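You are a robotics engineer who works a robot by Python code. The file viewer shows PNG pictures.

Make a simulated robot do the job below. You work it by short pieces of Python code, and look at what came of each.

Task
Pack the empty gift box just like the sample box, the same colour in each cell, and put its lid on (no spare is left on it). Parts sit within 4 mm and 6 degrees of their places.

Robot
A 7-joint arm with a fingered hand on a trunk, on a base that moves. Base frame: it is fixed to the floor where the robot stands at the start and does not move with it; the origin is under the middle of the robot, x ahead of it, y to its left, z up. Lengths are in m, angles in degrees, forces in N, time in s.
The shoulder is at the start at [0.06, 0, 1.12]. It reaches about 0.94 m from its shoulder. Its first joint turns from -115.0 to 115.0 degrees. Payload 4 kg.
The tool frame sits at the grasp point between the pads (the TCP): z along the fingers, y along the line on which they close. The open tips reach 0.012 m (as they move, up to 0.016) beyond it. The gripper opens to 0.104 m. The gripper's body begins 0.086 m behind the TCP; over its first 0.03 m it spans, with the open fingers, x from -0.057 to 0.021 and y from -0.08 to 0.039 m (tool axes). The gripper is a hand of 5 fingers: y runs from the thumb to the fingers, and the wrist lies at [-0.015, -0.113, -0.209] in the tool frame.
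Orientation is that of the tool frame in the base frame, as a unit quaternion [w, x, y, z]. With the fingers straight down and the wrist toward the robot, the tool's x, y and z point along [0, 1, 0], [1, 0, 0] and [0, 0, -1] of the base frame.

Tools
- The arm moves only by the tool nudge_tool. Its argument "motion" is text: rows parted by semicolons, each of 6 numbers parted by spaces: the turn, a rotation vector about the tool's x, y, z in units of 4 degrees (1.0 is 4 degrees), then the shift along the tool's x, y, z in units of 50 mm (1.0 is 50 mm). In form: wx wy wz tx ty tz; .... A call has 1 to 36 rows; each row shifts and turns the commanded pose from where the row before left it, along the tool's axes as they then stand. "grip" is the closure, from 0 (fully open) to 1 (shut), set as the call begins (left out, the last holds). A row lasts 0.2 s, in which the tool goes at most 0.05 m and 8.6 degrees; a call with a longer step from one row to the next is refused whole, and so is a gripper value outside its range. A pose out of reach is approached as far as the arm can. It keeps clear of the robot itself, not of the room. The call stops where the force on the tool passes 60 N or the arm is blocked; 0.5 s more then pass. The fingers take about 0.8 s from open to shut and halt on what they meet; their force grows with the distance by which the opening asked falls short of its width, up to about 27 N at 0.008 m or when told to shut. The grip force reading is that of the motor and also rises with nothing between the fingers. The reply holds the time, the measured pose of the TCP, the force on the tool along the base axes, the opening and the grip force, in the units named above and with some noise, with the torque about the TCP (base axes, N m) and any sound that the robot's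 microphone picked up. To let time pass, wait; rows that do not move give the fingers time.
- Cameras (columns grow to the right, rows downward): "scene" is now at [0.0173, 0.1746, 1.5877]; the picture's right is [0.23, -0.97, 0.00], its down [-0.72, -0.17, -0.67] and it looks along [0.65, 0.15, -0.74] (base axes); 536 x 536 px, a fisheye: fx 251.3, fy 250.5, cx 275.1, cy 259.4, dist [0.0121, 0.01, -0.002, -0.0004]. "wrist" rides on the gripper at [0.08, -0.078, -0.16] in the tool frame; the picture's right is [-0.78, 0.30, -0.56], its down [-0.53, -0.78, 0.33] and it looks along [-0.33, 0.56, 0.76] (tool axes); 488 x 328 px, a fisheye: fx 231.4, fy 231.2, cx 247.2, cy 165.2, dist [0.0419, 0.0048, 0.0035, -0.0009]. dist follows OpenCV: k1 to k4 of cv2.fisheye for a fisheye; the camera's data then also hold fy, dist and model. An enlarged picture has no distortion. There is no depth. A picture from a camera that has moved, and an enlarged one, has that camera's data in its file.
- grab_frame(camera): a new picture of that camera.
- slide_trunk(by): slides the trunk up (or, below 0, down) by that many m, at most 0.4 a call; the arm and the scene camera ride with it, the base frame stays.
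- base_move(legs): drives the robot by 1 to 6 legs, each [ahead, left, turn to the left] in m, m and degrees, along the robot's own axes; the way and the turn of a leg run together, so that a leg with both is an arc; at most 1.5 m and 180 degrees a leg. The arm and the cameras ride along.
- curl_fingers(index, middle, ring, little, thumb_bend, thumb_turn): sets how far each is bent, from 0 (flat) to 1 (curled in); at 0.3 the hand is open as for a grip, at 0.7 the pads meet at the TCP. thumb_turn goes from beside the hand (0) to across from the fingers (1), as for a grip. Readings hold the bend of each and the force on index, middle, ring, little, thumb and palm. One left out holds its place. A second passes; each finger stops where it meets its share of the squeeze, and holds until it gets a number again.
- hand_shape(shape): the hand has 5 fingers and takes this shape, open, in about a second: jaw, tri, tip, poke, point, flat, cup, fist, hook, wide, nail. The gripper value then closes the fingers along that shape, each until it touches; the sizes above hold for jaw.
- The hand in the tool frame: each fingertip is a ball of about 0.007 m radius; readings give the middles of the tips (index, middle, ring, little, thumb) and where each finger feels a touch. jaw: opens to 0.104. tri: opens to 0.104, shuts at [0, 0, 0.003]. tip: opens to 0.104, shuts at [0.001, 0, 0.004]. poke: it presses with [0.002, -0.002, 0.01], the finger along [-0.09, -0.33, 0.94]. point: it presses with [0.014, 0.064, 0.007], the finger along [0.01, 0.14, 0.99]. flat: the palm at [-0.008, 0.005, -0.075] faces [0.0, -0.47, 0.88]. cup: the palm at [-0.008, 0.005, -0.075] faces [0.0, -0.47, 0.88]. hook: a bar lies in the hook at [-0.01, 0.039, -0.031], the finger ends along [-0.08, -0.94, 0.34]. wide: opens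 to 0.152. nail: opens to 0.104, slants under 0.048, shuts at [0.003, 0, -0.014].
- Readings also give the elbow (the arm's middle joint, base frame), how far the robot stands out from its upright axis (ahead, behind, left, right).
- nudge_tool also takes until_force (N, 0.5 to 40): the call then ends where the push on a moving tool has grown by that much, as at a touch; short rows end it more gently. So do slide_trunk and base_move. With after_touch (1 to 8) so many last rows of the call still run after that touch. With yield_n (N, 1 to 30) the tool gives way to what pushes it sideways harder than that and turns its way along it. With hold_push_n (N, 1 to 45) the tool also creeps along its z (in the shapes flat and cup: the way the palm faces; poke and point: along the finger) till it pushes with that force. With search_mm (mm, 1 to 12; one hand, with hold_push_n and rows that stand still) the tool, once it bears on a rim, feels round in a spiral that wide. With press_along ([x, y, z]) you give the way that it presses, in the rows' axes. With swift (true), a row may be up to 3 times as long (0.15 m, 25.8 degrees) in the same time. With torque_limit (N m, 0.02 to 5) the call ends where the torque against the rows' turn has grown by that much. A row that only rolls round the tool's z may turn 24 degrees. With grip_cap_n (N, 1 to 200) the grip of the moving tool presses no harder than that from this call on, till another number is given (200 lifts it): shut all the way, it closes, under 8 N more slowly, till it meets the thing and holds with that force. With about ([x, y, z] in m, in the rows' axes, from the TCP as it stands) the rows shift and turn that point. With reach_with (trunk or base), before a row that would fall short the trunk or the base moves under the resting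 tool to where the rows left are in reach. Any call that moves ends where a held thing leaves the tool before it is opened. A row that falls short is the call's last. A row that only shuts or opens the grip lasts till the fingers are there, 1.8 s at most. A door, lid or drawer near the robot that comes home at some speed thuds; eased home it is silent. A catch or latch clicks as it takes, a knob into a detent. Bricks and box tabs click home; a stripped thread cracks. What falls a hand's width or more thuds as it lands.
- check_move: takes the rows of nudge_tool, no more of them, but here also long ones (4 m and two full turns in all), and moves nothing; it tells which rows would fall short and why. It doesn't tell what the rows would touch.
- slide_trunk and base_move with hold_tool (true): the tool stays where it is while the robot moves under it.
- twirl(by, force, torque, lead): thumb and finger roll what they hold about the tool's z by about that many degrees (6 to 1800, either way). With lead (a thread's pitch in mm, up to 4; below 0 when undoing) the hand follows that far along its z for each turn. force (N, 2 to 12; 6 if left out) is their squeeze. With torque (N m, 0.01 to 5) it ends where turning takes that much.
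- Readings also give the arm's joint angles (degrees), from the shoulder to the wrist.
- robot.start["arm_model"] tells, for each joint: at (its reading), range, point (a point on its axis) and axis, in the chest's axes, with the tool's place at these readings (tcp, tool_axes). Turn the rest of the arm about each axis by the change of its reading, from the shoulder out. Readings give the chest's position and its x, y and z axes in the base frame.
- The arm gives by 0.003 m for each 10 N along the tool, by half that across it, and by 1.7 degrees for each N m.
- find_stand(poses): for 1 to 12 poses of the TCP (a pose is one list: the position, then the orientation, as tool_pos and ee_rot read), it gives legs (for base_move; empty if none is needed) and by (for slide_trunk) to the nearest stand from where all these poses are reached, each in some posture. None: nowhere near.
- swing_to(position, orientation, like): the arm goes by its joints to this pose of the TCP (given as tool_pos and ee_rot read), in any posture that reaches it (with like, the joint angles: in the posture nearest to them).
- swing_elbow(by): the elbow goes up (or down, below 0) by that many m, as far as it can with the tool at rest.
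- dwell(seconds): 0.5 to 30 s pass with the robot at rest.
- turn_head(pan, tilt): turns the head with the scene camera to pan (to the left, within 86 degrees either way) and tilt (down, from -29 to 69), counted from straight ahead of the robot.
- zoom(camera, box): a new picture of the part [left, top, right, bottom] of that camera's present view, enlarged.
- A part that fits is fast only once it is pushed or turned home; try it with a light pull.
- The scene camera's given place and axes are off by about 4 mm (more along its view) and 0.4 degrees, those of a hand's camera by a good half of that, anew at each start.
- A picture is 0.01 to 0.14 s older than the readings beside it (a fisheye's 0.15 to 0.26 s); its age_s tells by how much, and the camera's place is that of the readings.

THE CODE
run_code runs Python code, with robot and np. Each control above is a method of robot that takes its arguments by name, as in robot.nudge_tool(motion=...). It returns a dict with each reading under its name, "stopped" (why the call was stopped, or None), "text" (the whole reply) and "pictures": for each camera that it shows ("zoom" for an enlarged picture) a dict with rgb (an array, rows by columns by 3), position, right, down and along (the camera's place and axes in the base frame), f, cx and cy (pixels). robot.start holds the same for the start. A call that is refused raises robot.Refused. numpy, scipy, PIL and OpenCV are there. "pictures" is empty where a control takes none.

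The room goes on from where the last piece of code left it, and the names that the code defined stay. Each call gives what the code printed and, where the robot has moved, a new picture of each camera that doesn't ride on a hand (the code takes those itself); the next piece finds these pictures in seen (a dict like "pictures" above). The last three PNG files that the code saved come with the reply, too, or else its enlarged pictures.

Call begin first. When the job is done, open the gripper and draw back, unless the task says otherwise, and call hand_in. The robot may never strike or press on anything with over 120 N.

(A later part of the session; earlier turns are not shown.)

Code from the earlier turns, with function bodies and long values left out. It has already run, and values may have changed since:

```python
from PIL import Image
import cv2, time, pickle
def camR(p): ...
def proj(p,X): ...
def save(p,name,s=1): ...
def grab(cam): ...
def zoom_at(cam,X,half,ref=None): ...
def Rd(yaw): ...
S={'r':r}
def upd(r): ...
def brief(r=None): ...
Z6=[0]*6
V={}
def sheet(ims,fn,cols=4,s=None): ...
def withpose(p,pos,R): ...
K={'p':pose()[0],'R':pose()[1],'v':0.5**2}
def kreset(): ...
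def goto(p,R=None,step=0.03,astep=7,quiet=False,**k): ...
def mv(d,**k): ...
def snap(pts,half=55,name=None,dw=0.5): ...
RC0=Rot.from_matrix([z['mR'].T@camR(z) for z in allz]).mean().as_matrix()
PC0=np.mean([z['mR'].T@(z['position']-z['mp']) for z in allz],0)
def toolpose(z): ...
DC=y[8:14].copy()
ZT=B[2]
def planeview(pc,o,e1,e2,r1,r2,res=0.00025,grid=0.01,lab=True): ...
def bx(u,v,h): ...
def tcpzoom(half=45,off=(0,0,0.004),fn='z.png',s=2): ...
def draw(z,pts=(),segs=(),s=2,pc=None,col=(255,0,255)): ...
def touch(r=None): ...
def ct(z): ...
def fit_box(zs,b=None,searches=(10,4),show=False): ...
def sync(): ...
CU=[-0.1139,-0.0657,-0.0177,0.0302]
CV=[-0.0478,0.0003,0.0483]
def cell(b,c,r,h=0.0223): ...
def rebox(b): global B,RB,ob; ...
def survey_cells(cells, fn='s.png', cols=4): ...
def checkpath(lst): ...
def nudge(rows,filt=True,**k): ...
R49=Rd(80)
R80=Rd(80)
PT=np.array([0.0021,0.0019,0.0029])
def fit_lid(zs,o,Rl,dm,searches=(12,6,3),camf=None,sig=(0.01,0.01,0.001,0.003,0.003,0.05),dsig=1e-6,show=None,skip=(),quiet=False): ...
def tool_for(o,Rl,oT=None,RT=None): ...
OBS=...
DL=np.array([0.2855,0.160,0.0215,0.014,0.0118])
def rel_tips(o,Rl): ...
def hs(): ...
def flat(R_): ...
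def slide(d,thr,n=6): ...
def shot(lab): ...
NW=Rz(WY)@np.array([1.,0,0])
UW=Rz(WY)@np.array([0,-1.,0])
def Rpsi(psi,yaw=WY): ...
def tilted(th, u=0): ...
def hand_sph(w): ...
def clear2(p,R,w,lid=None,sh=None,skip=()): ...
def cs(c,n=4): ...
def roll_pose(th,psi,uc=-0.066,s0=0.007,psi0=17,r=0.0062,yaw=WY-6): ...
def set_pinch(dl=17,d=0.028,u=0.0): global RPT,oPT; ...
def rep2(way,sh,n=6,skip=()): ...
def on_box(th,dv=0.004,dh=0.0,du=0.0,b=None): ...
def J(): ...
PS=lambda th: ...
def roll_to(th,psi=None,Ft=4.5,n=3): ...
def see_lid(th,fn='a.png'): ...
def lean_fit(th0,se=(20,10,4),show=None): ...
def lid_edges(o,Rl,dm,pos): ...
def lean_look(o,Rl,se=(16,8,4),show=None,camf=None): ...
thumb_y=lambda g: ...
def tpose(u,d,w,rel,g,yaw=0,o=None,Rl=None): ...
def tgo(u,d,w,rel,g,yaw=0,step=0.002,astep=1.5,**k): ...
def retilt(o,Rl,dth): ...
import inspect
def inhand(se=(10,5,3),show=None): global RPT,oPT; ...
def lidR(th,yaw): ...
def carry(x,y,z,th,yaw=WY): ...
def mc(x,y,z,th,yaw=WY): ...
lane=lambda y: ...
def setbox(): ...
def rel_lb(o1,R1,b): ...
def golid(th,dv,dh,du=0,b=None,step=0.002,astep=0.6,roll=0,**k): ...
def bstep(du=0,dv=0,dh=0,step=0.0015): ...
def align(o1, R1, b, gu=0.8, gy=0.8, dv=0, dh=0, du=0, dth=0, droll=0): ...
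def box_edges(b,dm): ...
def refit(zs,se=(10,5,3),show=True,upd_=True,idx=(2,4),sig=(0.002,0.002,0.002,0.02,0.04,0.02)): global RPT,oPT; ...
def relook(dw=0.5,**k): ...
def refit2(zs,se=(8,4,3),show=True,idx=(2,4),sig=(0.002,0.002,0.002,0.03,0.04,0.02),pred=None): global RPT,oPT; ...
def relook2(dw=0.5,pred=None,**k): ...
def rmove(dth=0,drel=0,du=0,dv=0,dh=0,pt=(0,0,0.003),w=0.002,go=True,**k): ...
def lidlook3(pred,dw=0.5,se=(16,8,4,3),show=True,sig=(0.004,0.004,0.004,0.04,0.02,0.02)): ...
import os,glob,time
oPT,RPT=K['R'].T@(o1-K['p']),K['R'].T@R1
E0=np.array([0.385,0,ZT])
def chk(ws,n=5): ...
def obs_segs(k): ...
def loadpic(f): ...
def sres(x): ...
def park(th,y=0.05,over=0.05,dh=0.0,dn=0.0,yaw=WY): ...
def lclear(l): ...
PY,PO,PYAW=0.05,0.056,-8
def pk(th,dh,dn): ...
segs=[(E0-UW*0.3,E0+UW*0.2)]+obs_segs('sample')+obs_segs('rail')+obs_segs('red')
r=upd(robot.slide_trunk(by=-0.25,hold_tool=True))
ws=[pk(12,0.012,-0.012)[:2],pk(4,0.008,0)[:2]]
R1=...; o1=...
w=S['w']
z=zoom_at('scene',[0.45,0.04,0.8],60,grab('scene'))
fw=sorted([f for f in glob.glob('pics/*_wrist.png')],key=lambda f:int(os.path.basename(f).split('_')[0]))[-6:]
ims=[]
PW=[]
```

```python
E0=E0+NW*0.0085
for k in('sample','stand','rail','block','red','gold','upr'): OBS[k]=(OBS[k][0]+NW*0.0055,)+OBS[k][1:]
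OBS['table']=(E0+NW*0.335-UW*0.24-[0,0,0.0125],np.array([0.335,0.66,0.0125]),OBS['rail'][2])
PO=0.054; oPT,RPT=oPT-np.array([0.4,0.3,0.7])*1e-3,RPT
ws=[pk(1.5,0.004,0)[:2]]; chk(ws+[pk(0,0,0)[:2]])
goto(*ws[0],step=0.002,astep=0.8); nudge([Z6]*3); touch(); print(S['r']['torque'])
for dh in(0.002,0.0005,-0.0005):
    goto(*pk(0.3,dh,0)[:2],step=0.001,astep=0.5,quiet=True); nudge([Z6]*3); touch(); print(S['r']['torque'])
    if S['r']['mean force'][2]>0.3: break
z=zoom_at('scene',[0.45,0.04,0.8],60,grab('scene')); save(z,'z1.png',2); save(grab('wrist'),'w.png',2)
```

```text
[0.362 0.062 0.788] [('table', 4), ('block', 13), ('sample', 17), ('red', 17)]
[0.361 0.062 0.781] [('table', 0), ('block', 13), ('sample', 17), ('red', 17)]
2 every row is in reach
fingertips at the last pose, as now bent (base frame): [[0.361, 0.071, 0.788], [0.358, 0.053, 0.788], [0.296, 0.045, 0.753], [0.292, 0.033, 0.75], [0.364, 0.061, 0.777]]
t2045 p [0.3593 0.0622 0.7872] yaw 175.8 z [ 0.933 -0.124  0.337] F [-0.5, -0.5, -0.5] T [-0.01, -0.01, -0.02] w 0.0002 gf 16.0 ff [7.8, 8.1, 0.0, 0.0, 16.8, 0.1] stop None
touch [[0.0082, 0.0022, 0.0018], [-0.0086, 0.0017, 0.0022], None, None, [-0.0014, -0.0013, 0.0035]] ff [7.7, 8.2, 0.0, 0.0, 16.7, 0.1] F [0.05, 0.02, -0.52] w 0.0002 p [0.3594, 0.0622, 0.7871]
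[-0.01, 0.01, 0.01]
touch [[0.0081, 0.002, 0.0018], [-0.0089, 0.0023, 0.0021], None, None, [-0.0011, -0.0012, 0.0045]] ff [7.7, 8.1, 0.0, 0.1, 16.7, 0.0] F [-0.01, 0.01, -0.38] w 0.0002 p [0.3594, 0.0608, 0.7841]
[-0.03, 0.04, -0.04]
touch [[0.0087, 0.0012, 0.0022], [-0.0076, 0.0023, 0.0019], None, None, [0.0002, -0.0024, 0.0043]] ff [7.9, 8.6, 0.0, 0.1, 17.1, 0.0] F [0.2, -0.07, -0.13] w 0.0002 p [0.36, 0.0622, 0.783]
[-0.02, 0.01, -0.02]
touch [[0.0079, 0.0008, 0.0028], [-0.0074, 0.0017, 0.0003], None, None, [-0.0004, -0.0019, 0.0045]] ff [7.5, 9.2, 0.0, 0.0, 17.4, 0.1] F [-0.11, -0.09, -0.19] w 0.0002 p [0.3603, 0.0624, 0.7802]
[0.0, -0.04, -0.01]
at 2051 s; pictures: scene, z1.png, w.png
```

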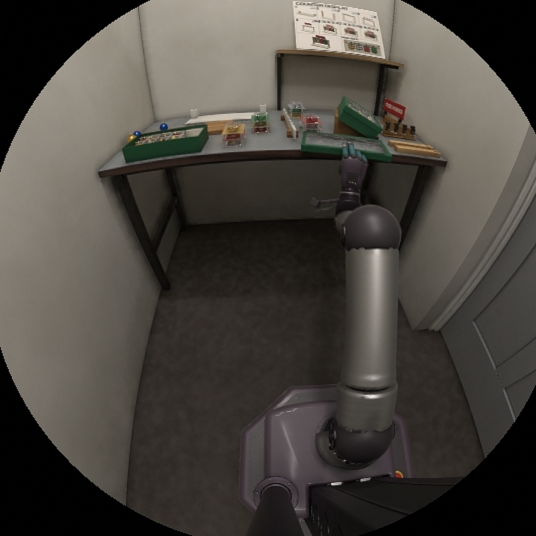

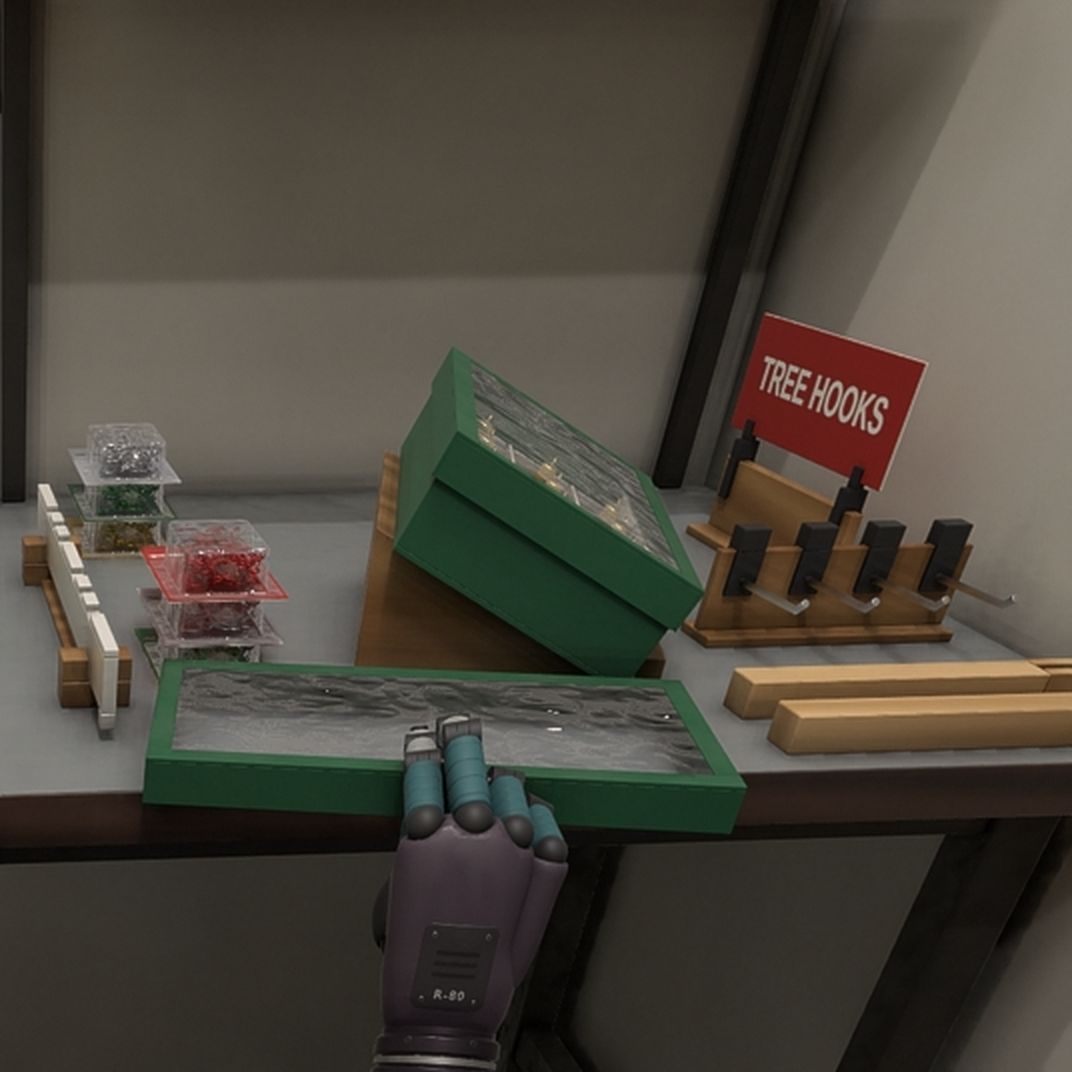

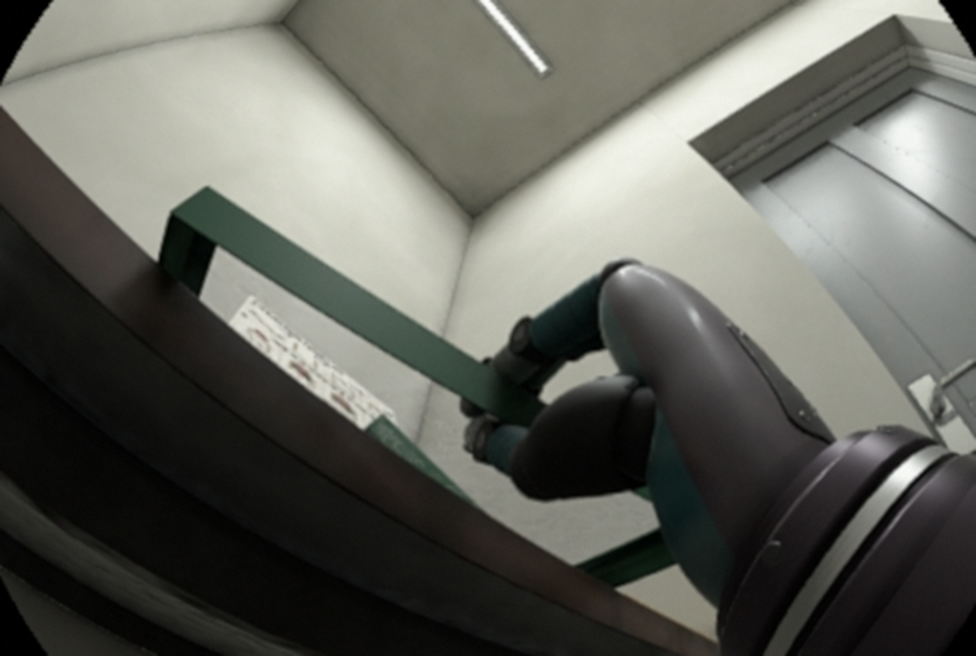

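```python
sync(); oK,RK=K['p']+K['R']@oPT,K['R']@RPT; print(oK,RK.round(3))
RK=flat(RK); oK[2]=ZT; PKP=(K['p'].copy(),K['R'].copy())
r=nudge([Z6]*3,grip=0.92); hs()
def under_look(o,Rl,se=(10,5,3),dw=0.5,show=None):
    f=lambda *x:o+Rl@np.array(x)
    zs=snap([f(-0.125,-0.07,0.01),f(-0.05,-0.075,0.01),f(0.13,-0.05,0.01)],50,dw=dw)
    o1,R1,_=fit_lid(zs,o,Rl,DL,sig=(0.005,0.005,0.002,0.02,0.02,0.02),searches=se,skip=('bl1','wl1'),show=show)
    K['p'],K['R']=[a.copy() for a in toolpose(zs[0])]; K['v']=0.1; rel_tips(o1,R1); return o1,R1
o1,R1=under_look(oK,RK)
if S['r']['finger forces'][4]<0.3 and abs(R1[2,1])<0.03:
    r=nudge([Z6]*3,grip=0.7); goto(K['p']-RK[:,1]*0.003-[0,0,0.003],step=0.002,quiet=True); r=nudge([Z6]*3,grip=0.45); S['g']=0.45; hs(); o1,R1=under_look(oK,RK)
save(grab('wrist'),'w.png',2)
```

```text
[0.4165 0.0529 0.7612] [[-0.136  0.991  0.006]
 [-0.991 -0.136 -0.002]
 [-0.001 -0.006  1.   ]]
bend [0.66, 0.68, 0.96, 0.97, 0.67, 1.0] ff [0.0, 0.0, 0.1, 0.0, 0.1, 0.0] F [0.2, 0.05, -0.07] gf 0.0
  tips [[0.0088, 0.0106, 0.004], [-0.0094, 0.0109, 0.0043], [-0.0249, -0.0067, -0.0555], [-0.0373, -0.0069, -0.0629], [0.0003, -0.0116, 0.0027]]
  touch None
lid d [-0.13 -0.97 -0.08] rot [ 0.07 -0.01 -0.05] dm [285.5 160.   21.5  14.   11.8] med 0.1 n 62 ['bs1', 'ws1']
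tips in lid frame (mm) [[-11.2, -55.8, 9.8], [7.0, -55.4, 9.9], [21.7, -104.2, -27.9], [33.4, -110.3, -31.8], [-3.0, -49.0, -11.6]]
bend [0.48, 0.48, 0.95, 0.96, 0.48, 1.0] ff [0.1, 0.1, 0.0, 0.0, 0.0, 0.0] F [-0.27, 0.17, -0.05] gf 0.0
  tips [[0.0091, 0.0362, 0.0045], [-0.0091, 0.0346, 0.0037], [-0.0239, -0.0068, -0.0549], [-0.0355, -0.008, -0.0621], [0.0, -0.0373, 0.0033]]
  touch None
lid d [-0.29 -2.07 -0.36] rot [ 0.29 -0.06 -0.08] dm [285.5 160.   21.5  14.   11.8] med 0.13 n 64 ['bs1', 'ws1']
tips in lid frame (mm) [[-11.3, -67.5, 31.0], [6.9, -67.4, 29.1], [21.8, -107.2, -30.6], [33.4, -113.3, -34.4], [-3.1, -42.3, -38.2]]
at 2057 s; pictures: scene, w.png
```

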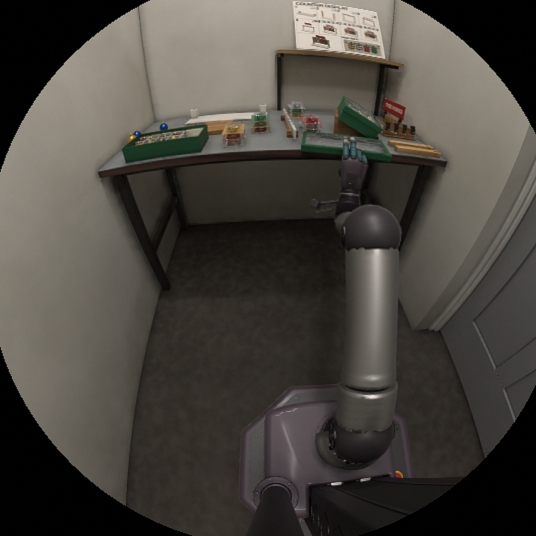

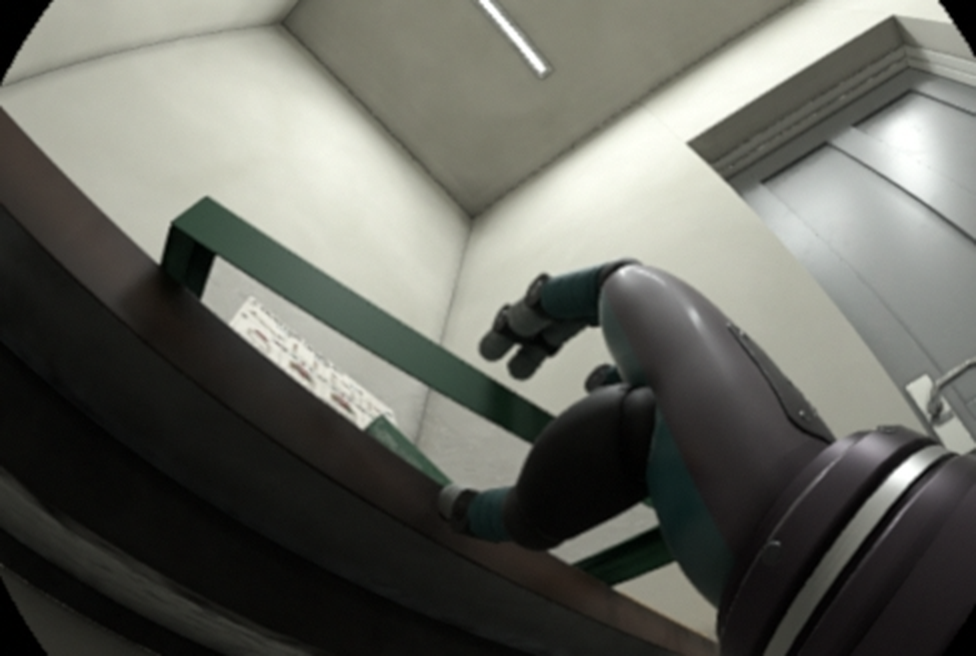

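```python
PKO=(K['p'].copy(),K['R'].copy())
goto(K['p']-RK[:,1]*0.06-[0,0,0.002],step=0.004,quiet=True); hs()
o1,R1=under_look(oK,RK,se=(14,6,3),show='l.png'); oK1,RK1=o1,R1
goto(K['p']-RK[:,1]*0.04,step=0.01,quiet=True)
r=upd(robot.slide_trunk(by=0.3)); kreset(); J(); brief()
z=zoom_at('scene',[0.45,0.04,0.8],60,grab('scene')); save(z,'z1.png',1.5); V['parkz']=z
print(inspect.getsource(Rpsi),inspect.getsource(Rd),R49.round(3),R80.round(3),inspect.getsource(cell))
```

```text
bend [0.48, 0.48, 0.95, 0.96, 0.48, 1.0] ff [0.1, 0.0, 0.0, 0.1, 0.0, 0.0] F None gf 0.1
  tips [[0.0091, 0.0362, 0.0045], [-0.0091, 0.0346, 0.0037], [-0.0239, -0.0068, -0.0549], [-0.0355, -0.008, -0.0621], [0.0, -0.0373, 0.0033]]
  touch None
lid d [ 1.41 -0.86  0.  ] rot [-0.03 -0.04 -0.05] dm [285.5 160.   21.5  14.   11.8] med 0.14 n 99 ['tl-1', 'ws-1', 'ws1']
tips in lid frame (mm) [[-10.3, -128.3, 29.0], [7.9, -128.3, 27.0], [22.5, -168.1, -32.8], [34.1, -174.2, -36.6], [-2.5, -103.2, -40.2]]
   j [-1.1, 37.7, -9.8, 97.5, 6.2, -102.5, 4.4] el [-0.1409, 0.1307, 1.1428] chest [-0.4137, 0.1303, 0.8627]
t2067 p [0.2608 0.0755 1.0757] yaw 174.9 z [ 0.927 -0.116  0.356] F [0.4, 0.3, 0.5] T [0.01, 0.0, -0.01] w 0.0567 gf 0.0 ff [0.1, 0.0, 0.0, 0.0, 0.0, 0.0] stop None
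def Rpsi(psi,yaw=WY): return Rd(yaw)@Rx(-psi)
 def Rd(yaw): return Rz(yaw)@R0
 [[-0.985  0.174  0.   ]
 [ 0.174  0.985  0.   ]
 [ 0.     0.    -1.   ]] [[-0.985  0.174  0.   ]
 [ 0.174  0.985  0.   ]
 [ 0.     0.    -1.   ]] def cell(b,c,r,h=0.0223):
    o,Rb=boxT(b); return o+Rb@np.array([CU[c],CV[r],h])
at 2067 s; pictures: scene, l.png, z1.png
```

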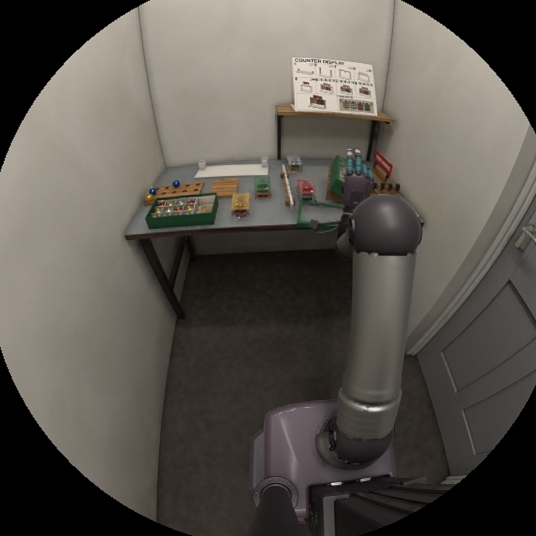

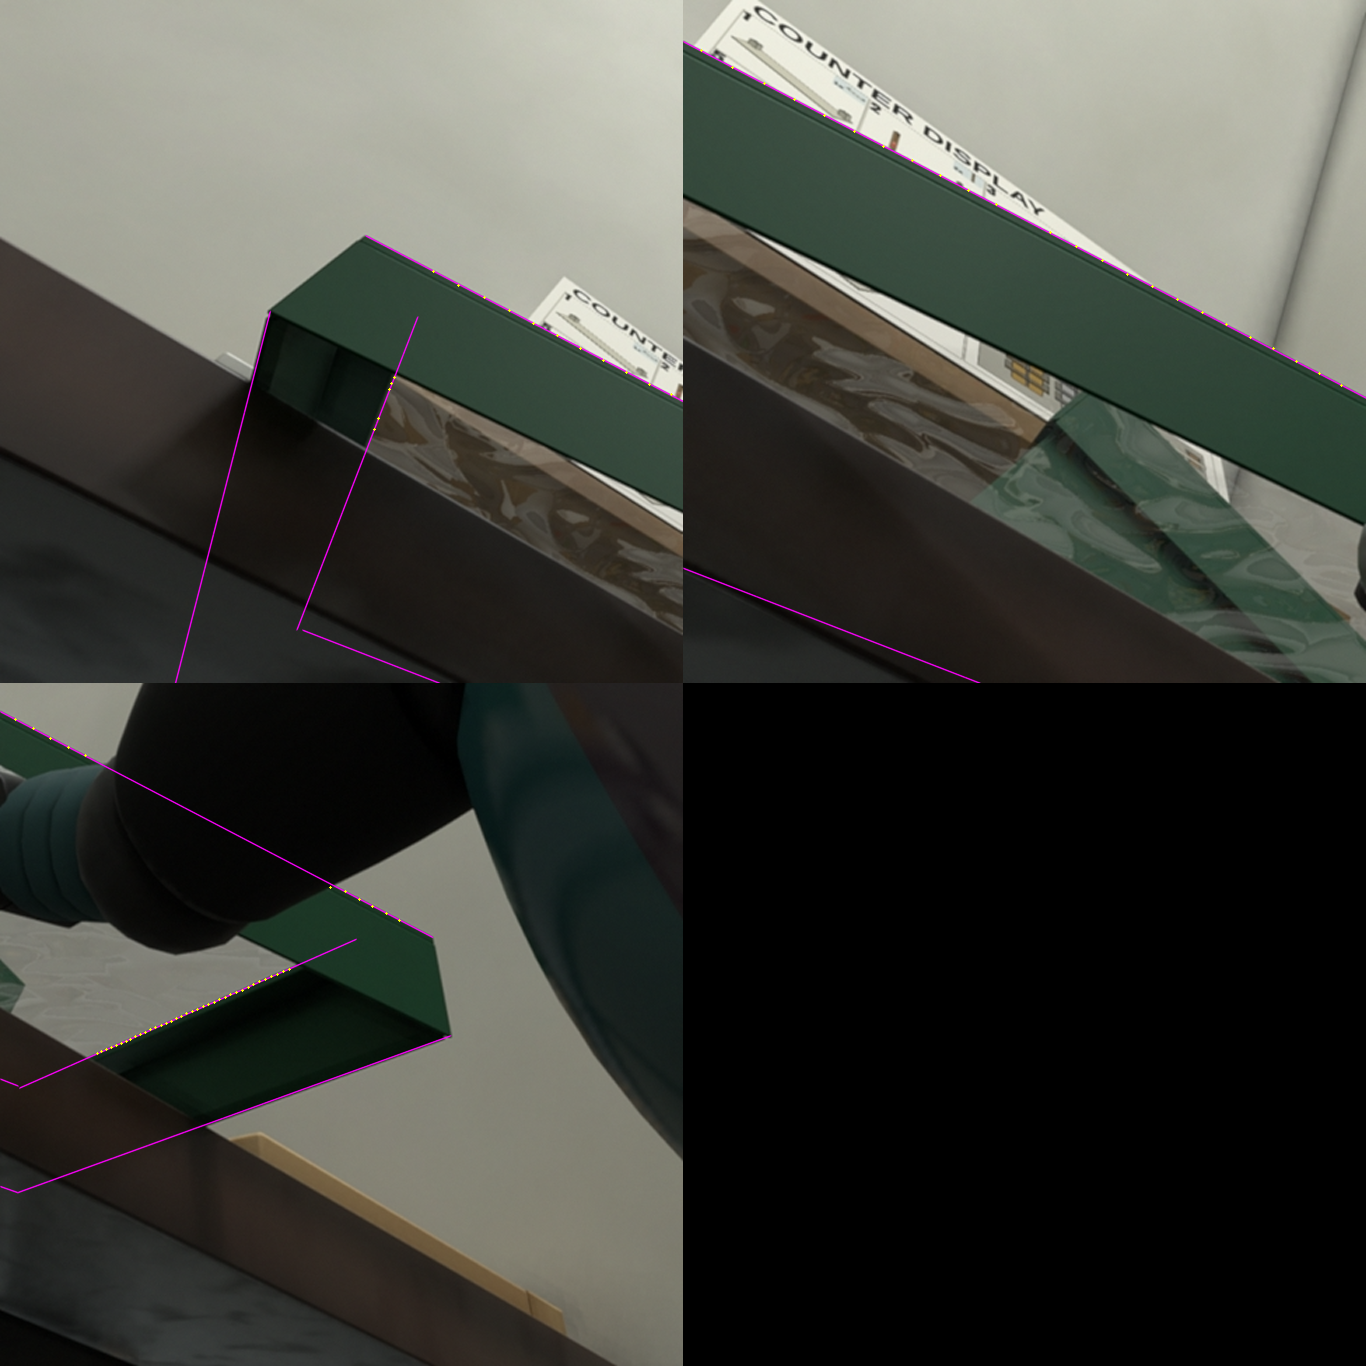

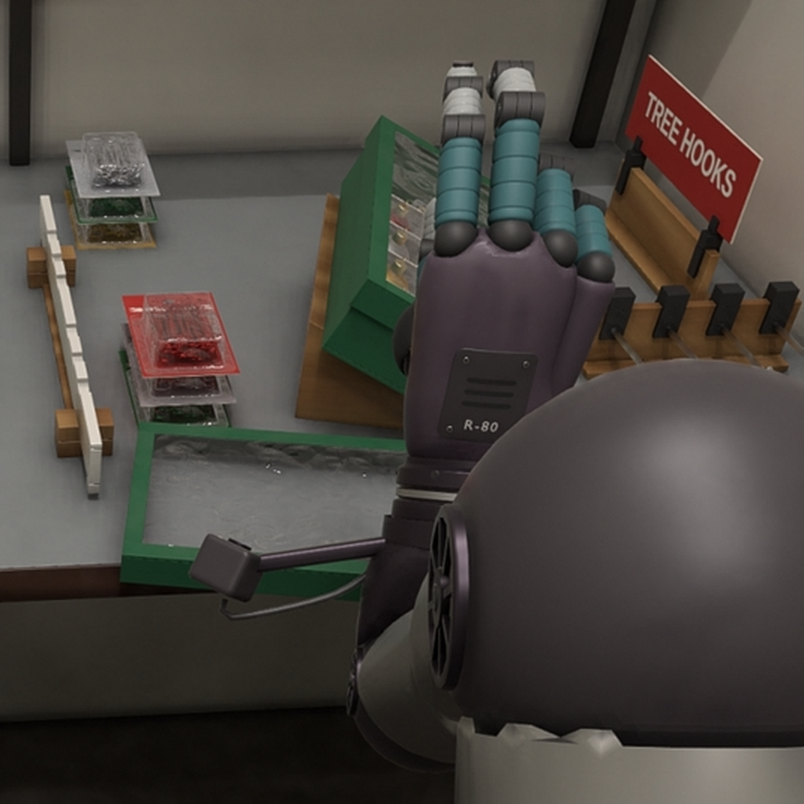

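```python
r=upd(robot.slide_trunk(by=1.12-S['r']['chest position'][2])); kreset(); J(); brief()
ws=[(np.array([0.12,0.18,1.15]),Rpsi(45,10)),(np.array([0.04,0.25,1.05]),Rpsi(0,40)),(np.array([-0.02,0.295,1.0]),R80)]
checkpath(ws)
```

```text
j [-1.1, 37.6, -9.7, 97.6, 6.2, -102.5, 4.3] el [-0.1456, 0.1343, 1.3972] chest [-0.4126, 0.1287, 1.1204]
t2071 p [0.261  0.0752 1.3333] yaw 174.9 z [ 0.927 -0.116  0.356] F [0.3, -0.4, 0.4] T [0.01, 0.0, 0.02] w 0.0567 gf 0.1 ff [0.0, 0.1, 0.0, 0.0, 0.0, 0.0] stop None
9 every row is in reach
fingertips at the last pose, as now bent (base frame): [[-0.022, 0.333, 0.995], [-0.005, 0.328, 0.995], [0.004, 0.284, 1.054], [0.014, 0.281, 1.061], [-0.026, 0.259, 0.996]]
at 2071 s; pictures: scene
```

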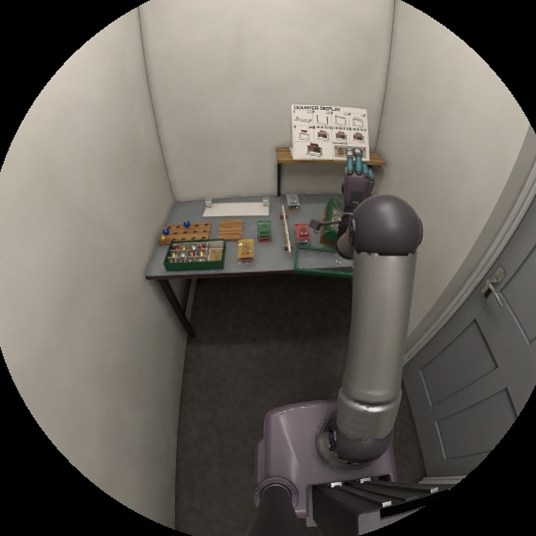

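```python
for p,R in ws: goto(p,R,step=0.03,astep=6); J()
r=upd(robot.hand_shape(shape='poke')); hs()
bx_,by_,bh=S['r']['robot x, y, heading']; print(bx_,by_,bh)
r=upd(robot.base_move(legs=[[0,0.495-by_,0]])); print(r['stopped'],r['robot x, y, heading'])
bx_,by_,bh=r['robot x, y, heading']
r=upd(robot.base_move(legs=[[0.05-bx_,0,0]])); print(r['stopped'],r['robot x, y, heading']); kreset(); brief(); J()
r=upd(robot.turn_head(pan=0,tilt=55))
```

```text
t2074 p [0.1174 0.1773 1.1496] yaw 9.7 z [ 0.701  0.114 -0.704] F [0.2, -0.1, 0.5] T [0.03, -0.03, -0.02] w 0.0567 gf 0.1 ff [0.0, 0.0, 0.1, 0.0, 0.0, 0.0] stop None
   j [-7.4, 1.4, -8.7, 135.2, -16.8, -39.8, 11.5] el [-0.3465, 0.1311, 1.4706] chest [-0.4137, 0.1301, 1.12]
t2076 p [0.0411 0.2535 1.049 ] yaw 40.0 z [-0.002  0.005 -1.   ] F [0.8, -0.7, 0.2] T [0.02, 0.01, 0.01] w 0.0567 gf 0.1 ff [0.0, 0.1, 0.0, 0.1, 0.0, 0.0] stop None
   j [-13.2, 6.6, -7.1, 120.3, -134.0, -28.9, 110.4] el [-0.318, 0.1372, 1.4666] chest [-0.4135, 0.1303, 1.12]
t2078 p [-0.0202  0.2961  0.9994] yaw 80.0 z [ 0.002  0.002 -1.   ] F [0.5, 0.0, 0.0] T [0.0, -0.01, -0.01] w 0.0567 gf 0.1 ff [0.1, 0.0, 0.0, 0.1, 0.1, 0.0] stop None
   j [-9.6, 14.4, -1.1, 121.2, -125.9, -45.2, 68.9] el [-0.2671, 0.1428, 1.4596] chest [-0.4134, 0.1303, 1.12]
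bend [0.6, 0.9, 0.91, 0.92, 0.0, 0.06] ff [0.0, 0.0, 0.0, 0.0, 0.1, 0.0] F None gf 0.1
  tips [[0.0002, 0.0129, 0.0058], [-0.0086, -0.0026, -0.0423], [-0.0246, -0.0065, -0.0481], [-0.0382, -0.0091, -0.0551], [0.0371, 0.0407, -0.0309]]
  touch None
-0.4149 0.133 0.1
None [-0.4137, 0.4888, 0.4]
None [0.0447, 0.4892, -0.1]
t2087 p [0.4428 0.6563 0.9997] yaw 79.8 z [ 0.  0. -1.] F [0.5, -0.5, -0.1] T [-0.03, -0.02, -0.01] w 0.0001 gf 0.1 ff [0.1, 0.1, 0.0, 0.1, 0.0, 0.1] stop None
   j [-9.7, 14.5, -1.0, 121.2, -126.0, -45.1, 69.0] el [0.1931, 0.5041, 1.4585] chest [0.0494, 0.4913, 1.1205]
at 2088 s; pictures: scene
```

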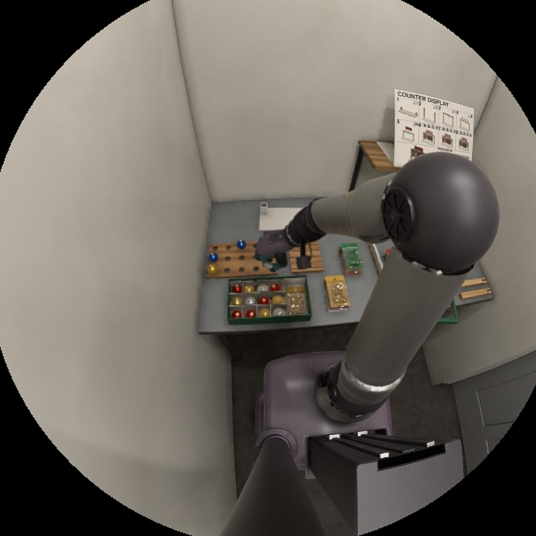

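```python
hs(); r=nudge([Z6]*3,grip=1.0); hs()
S['bskip']=(); S['nofloor']=True; print(CU,CV)
cam=PC0+RC0@DC[:3]; X=bx(-0.09,-0.01,0)-R80@cam; X[2]=0.92; checkpath([(X,R80)]); goto(X,R80); 
o=snap([bx(-0.11,-0.05,0.05),bx(-0.11,0.06,0.05),bx(0.0,-0.06,0.05),bx(0.0,0.06,0.05),bx(0.11,0.0,0.05)],62); b=fit_box(o,searches=(50,30,15,8,4),show=True)
```

```text
bend [0.75, 0.93, 0.95, 0.96, 1.0, 0.87] ff [0.1, 0.0, 0.0, 0.0, 0.1, 0.0] F None gf 0.1
  tips [[0.0036, -0.0108, -0.0018], [-0.0094, -0.0026, -0.0472], [-0.0247, -0.0064, -0.0542], [-0.0365, -0.0086, -0.0616], [0.0154, 0.0098, -0.0382]]
  touch None
bend [0.75, 0.93, 0.95, 0.96, 1.0, 0.87] ff [0.0, 0.0, 0.0, 0.1, 0.1, 0.0] F [0.18, -0.01, -0.1] gf 0.0
  tips [[0.0036, -0.0108, -0.0018], [-0.0094, -0.0026, -0.0472], [-0.0247, -0.0064, -0.0542], [-0.0365, -0.0086, -0.0616], [0.0154, 0.0098, -0.0382]]
  touch None
[-0.1139, -0.0657, -0.0177, 0.0302] [-0.0478, 0.0003, 0.0483]
3 every row is in reach
fingertips at the last pose, as now bent (base frame): [[0.525, 0.807, 0.922], [0.539, 0.812, 0.967], [0.554, 0.806, 0.975], [0.566, 0.803, 0.982], [0.516, 0.828, 0.958]]
t2091 p [0.5302 0.8169 0.92  ] yaw 79.8 z [-0.    -0.002 -1.   ] F [0.9, 0.2, 0.0] T [0.03, -0.01, -0.01] w 0.0001 gf 0.0 ff [0.0, 0.0, 0.1, 0.1, 0.0, 0.0] stop None
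box d [-2.87 -1.45  0.27] yaw 3.14 med 0.19 n 215 ['ol-1', 'ol1', 'os-1']
at 2092 s; pictures: scene, box.png
```

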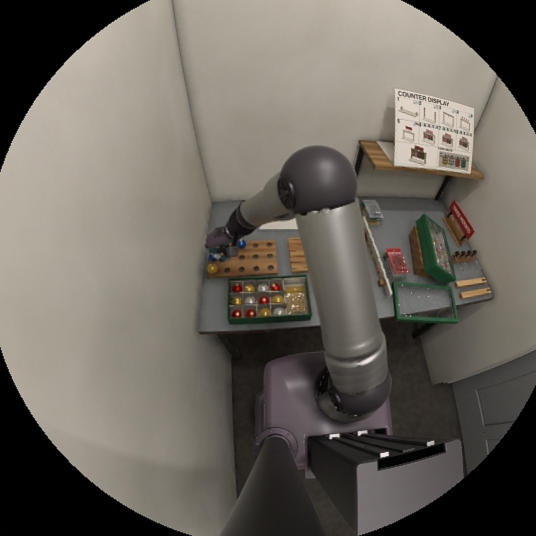

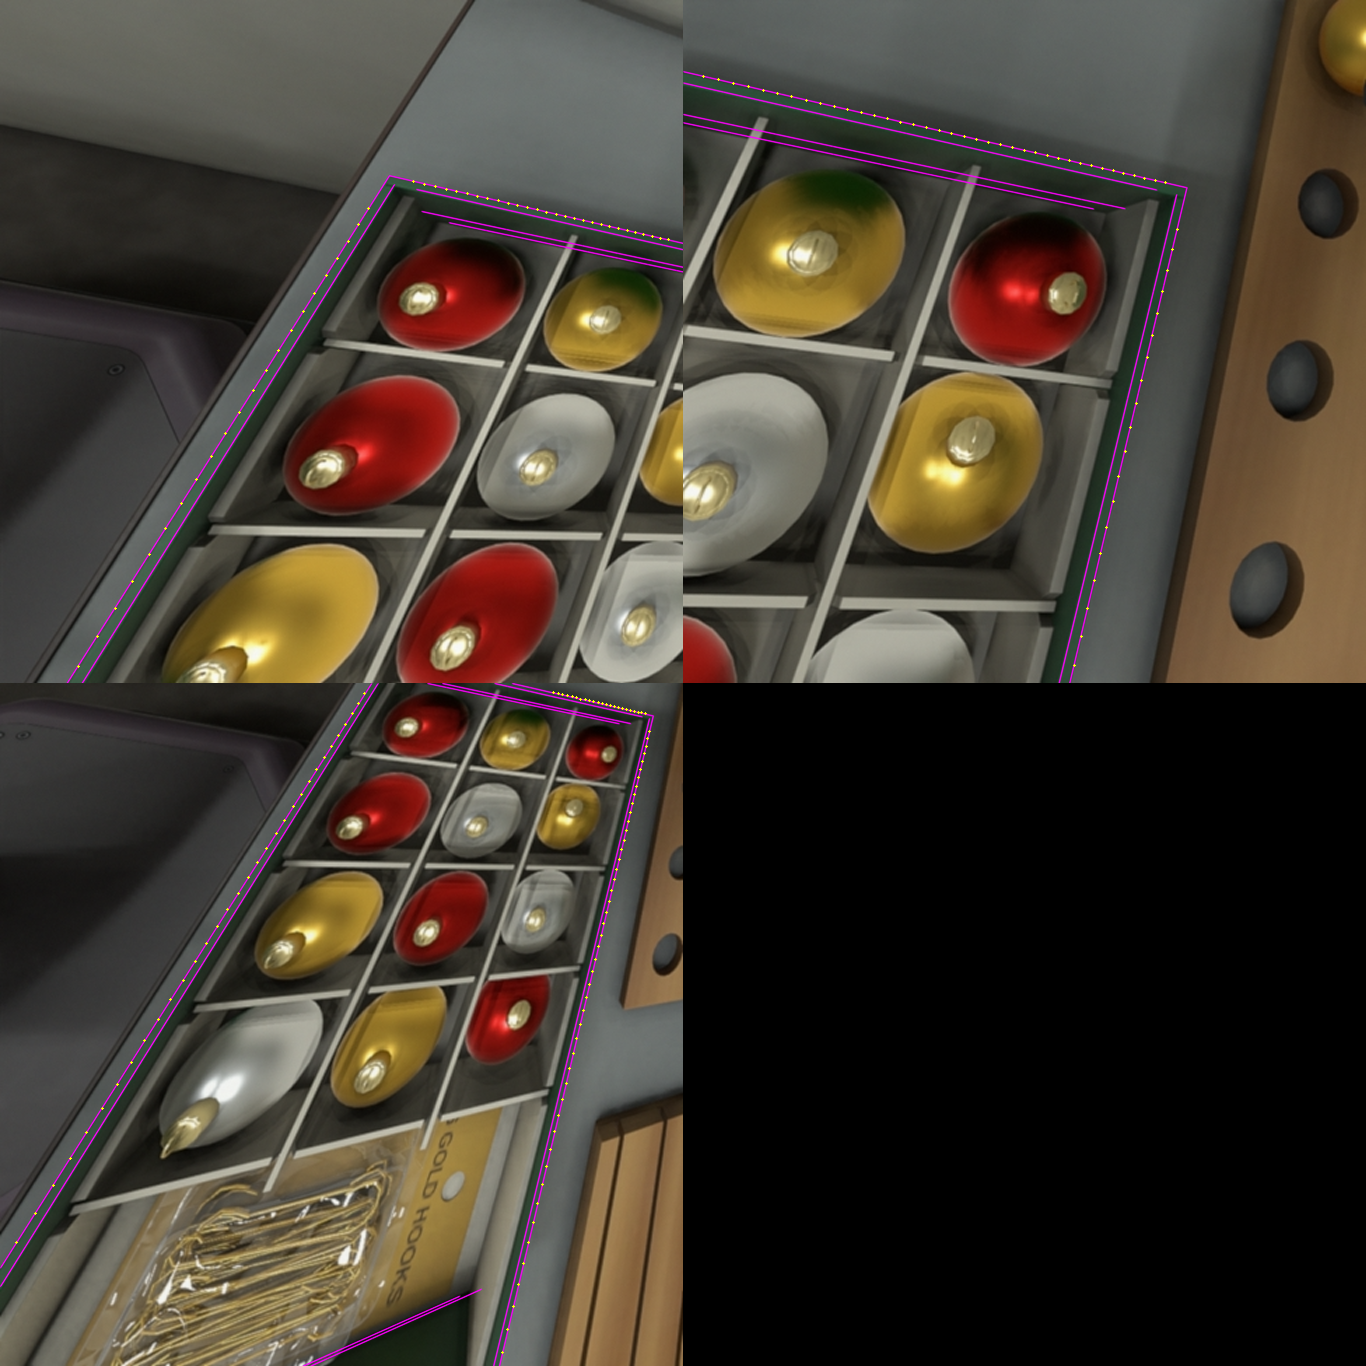

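```python
rebox(b); setbox()
mv([0,-0.1,0.02],quiet=True)
r=nudge([Z6]*3,grip=0.0,grip_cap_n=200); hs()
r=upd(robot.hand_shape(shape='poke')); hs(); upd(robot.dwell(seconds=1)); hs()
```

```text
bend [0.75, 0.93, 0.95, 0.96, 1.0, 0.87] ff [0.1, 0.1, 0.0, 0.0, 0.0, 0.1] F [-0.01, 0.13, -0.01] gf 0.1
  tips [[0.0036, -0.0108, -0.0018], [-0.0094, -0.0026, -0.0472], [-0.0247, -0.0064, -0.0542], [-0.0365, -0.0086, -0.0616], [0.0154, 0.0098, -0.0382]]
  touch None
bend [0.75, 0.93, 0.95, 0.96, 1.0, 0.87] ff [0.0, 0.0, 0.0, 0.0, 0.0, 0.0] F None gf 0.0
  tips [[0.0036, -0.0108, -0.0018], [-0.0094, -0.0026, -0.0472], [-0.0247, -0.0064, -0.0542], [-0.0365, -0.0086, -0.0616], [0.0154, 0.0098, -0.0382]]
  touch None
bend [0.75, 0.93, 0.95, 0.96, 1.0, 0.87] ff [0.1, 0.1, 0.0, 0.0, 0.0, 0.0] F [-0.08, 0.03, -0.18] gf 0.0
  tips [[0.0036, -0.0108, -0.0018], [-0.0094, -0.0026, -0.0472], [-0.0247, -0.0064, -0.0542], [-0.0365, -0.0086, -0.0616], [0.0154, 0.0098, -0.0382]]
  touch None
at 2101 s; pictures: scene
```

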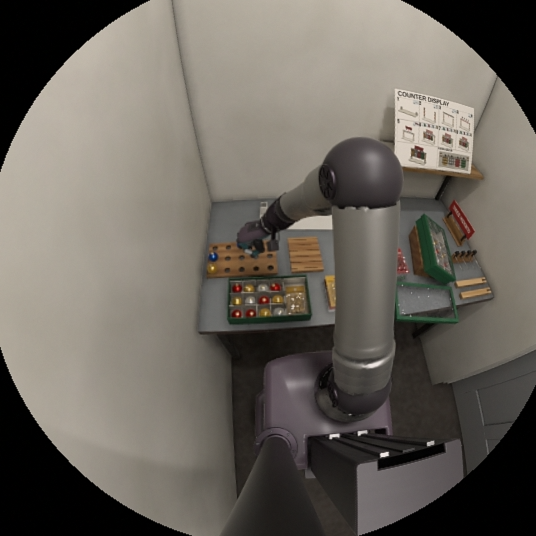

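```python
mv([0,0,0.03],quiet=True)
r=upd(robot.hand_shape(shape='jaw')); upd(robot.dwell(seconds=1)); hs()
r=upd(robot.hand_shape(shape='poke')); hs(); upd(robot.dwell(seconds=1.5)); hs(); tcpzoom(70,off=(0,0,-0.02))
```

```text
bend [0.32, 0.31, 0.3, 0.33, 0.33, 0.97] ff [0.0, 0.0, 0.1, 0.0, 0.1, 0.0] F [0.13, 0.06, -0.17] gf 0.0
  tips [[0.0063, 0.0546, 0.0044], [-0.0105, 0.0581, 0.0043], [-0.029, 0.0591, -0.0001], [-0.042, 0.0539, -0.0176], [-0.0001, -0.0587, 0.0024]]
  touch None
bend [0.68, 0.9, 0.92, 0.93, 1.0, 0.92] ff [0.0, 0.0, 0.0, 0.0, 0.0, 0.0] F None gf 0.0
  tips [[0.0019, 0.0043, 0.0043], [-0.0102, -0.0031, -0.0422], [-0.0248, -0.0075, -0.0512], [-0.0365, -0.0076, -0.058], [0.0127, -0.0001, -0.0389]]
  touch None
bend [0.71, 0.93, 0.95, 0.96, 1.0, 1.0] ff [0.1, 0.1, 0.0, 0.1, 0.0, 0.1] F [0.03, -0.08, -0.16] gf 0.1
  tips [[0.0019, -0.0002, 0.0028], [-0.0091, -0.0041, -0.0472], [-0.0249, -0.0069, -0.0559], [-0.0382, -0.009, -0.0624], [0.0061, -0.002, -0.0413]]
  touch None
at 2108 s; pictures: scene, z.png
```

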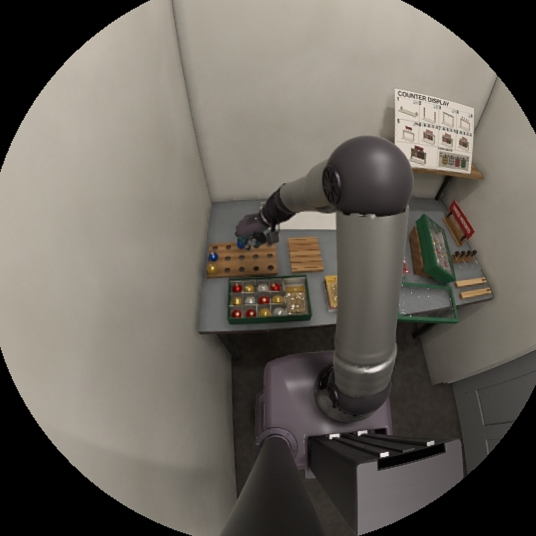

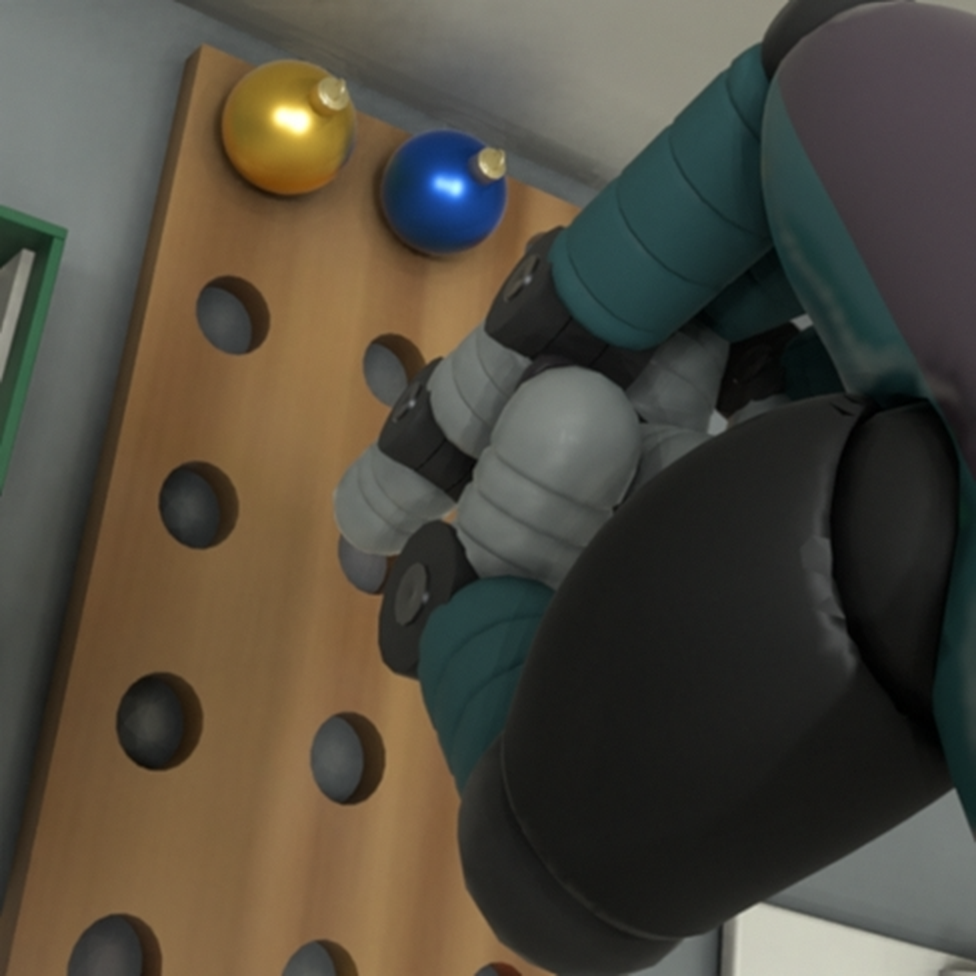

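```python
def tipview(cands,half=22,fn='z.png'):
    z=tcpzoom(half,off=(0.002,0,0.003),fn=None); pc=ct(z); im=cv2.resize(z['rgb'],None,fx=2,fy=2,interpolation=cv2.INTER_CUBIC)
    for C,col in zip(cands,[(255,0,255),(0,255,255),(255,255,0)]):
        C=np.array(C); d=C-pc['position']; d/=np.linalg.norm(d); a=np.cross(d,[0,0,1.]); a/=np.linalg.norm(a); b_=np.cross(d,a)
        P=[C+0.007*(np.cos(t)*a+np.sin(t)*b_) for t in np.linspace(0,2*np.pi,60)]; u=(proj(pc,np.array(P))+0.5)*2-0.5
        cv2.polylines(im,[np.round(u*16).astype(np.int32)],True,col,1,cv2.LINE_AA,4)
    Image.fromarray(im).save(fn)
tipview([PT,S['r']['fingertips'][0]])
ST=survey_cells([(c,r) for c in range(4) for r in range(3)]); hs()
```

```text
box d [-0.31  0.21 -0.48] yaw 3.25 med 0.16 n 197 ['ol-1', 'ol1', 'os-1']
c0 r0 offset [ 2.1 -2.6] tilt [ 13.3 -11. ] |17.3| 27 0.39
c0 r1 offset [ 2.8 -2.3] tilt [ 5.2 -0.7] |5.2| 57 0.48
c0 r2 offset [0.5 0.9] tilt [ 9.2 14.2] |17.0| 17 0.42
c1 r0 offset [ 2.6 -3. ] tilt [ 11.5 -11. ] |15.9| 62 0.28
c1 r1 offset [ 2.6 -2.6] tilt [ 3.4 -4.3] |5.4| 64 0.47
c1 r2 offset [-3.5 -2.2] tilt [-13.8  -6.5] |15.2| 56 0.4
box d [-0.01  0.6   0.21] yaw 3.16 med 0.1 n 171 ['ol-1', 'ol1', 'os-1']
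c2 r0 offset [ 2.4 -3.1] tilt [ 8.3 -7.4] |11.1| 64 0.42
c2 r1 offset [ 1.5 -2.9] tilt [  0.7 -10.1] |10.1| 64 0.32
c2 r2 offset [ 0.1 -2.5] tilt [ -1.6 -11.5] |11.6| 58 0.32
c3 r0 offset [ 2.4 -3.1] tilt [ 8.8 -6.1] |10.7| 64 0.39
c3 r1 offset [ 1.4 -3.2] tilt [ 1.1 -6.5] |6.6| 64 0.45
c3 r2 offset [-0.7  0. ] tilt [-20.3  -3.8] |20.7| 21 0.38
bend [0.71, 0.93, 0.95, 0.96, 1.0, 1.0] ff [0.0, 0.1, 0.0, 0.0, 0.0, 0.0] F [0.34, -0.12, -0.13] gf 0.1
  tips [[0.0019, -0.0002, 0.0028], [-0.0091, -0.0041, -0.0472], [-0.0249, -0.0069, -0.0559], [-0.0382, -0.009, -0.0624], [0.0061, -0.002, -0.0413]]
  touch None
at 2113 s; pictures: scene, z.png, s.png
```

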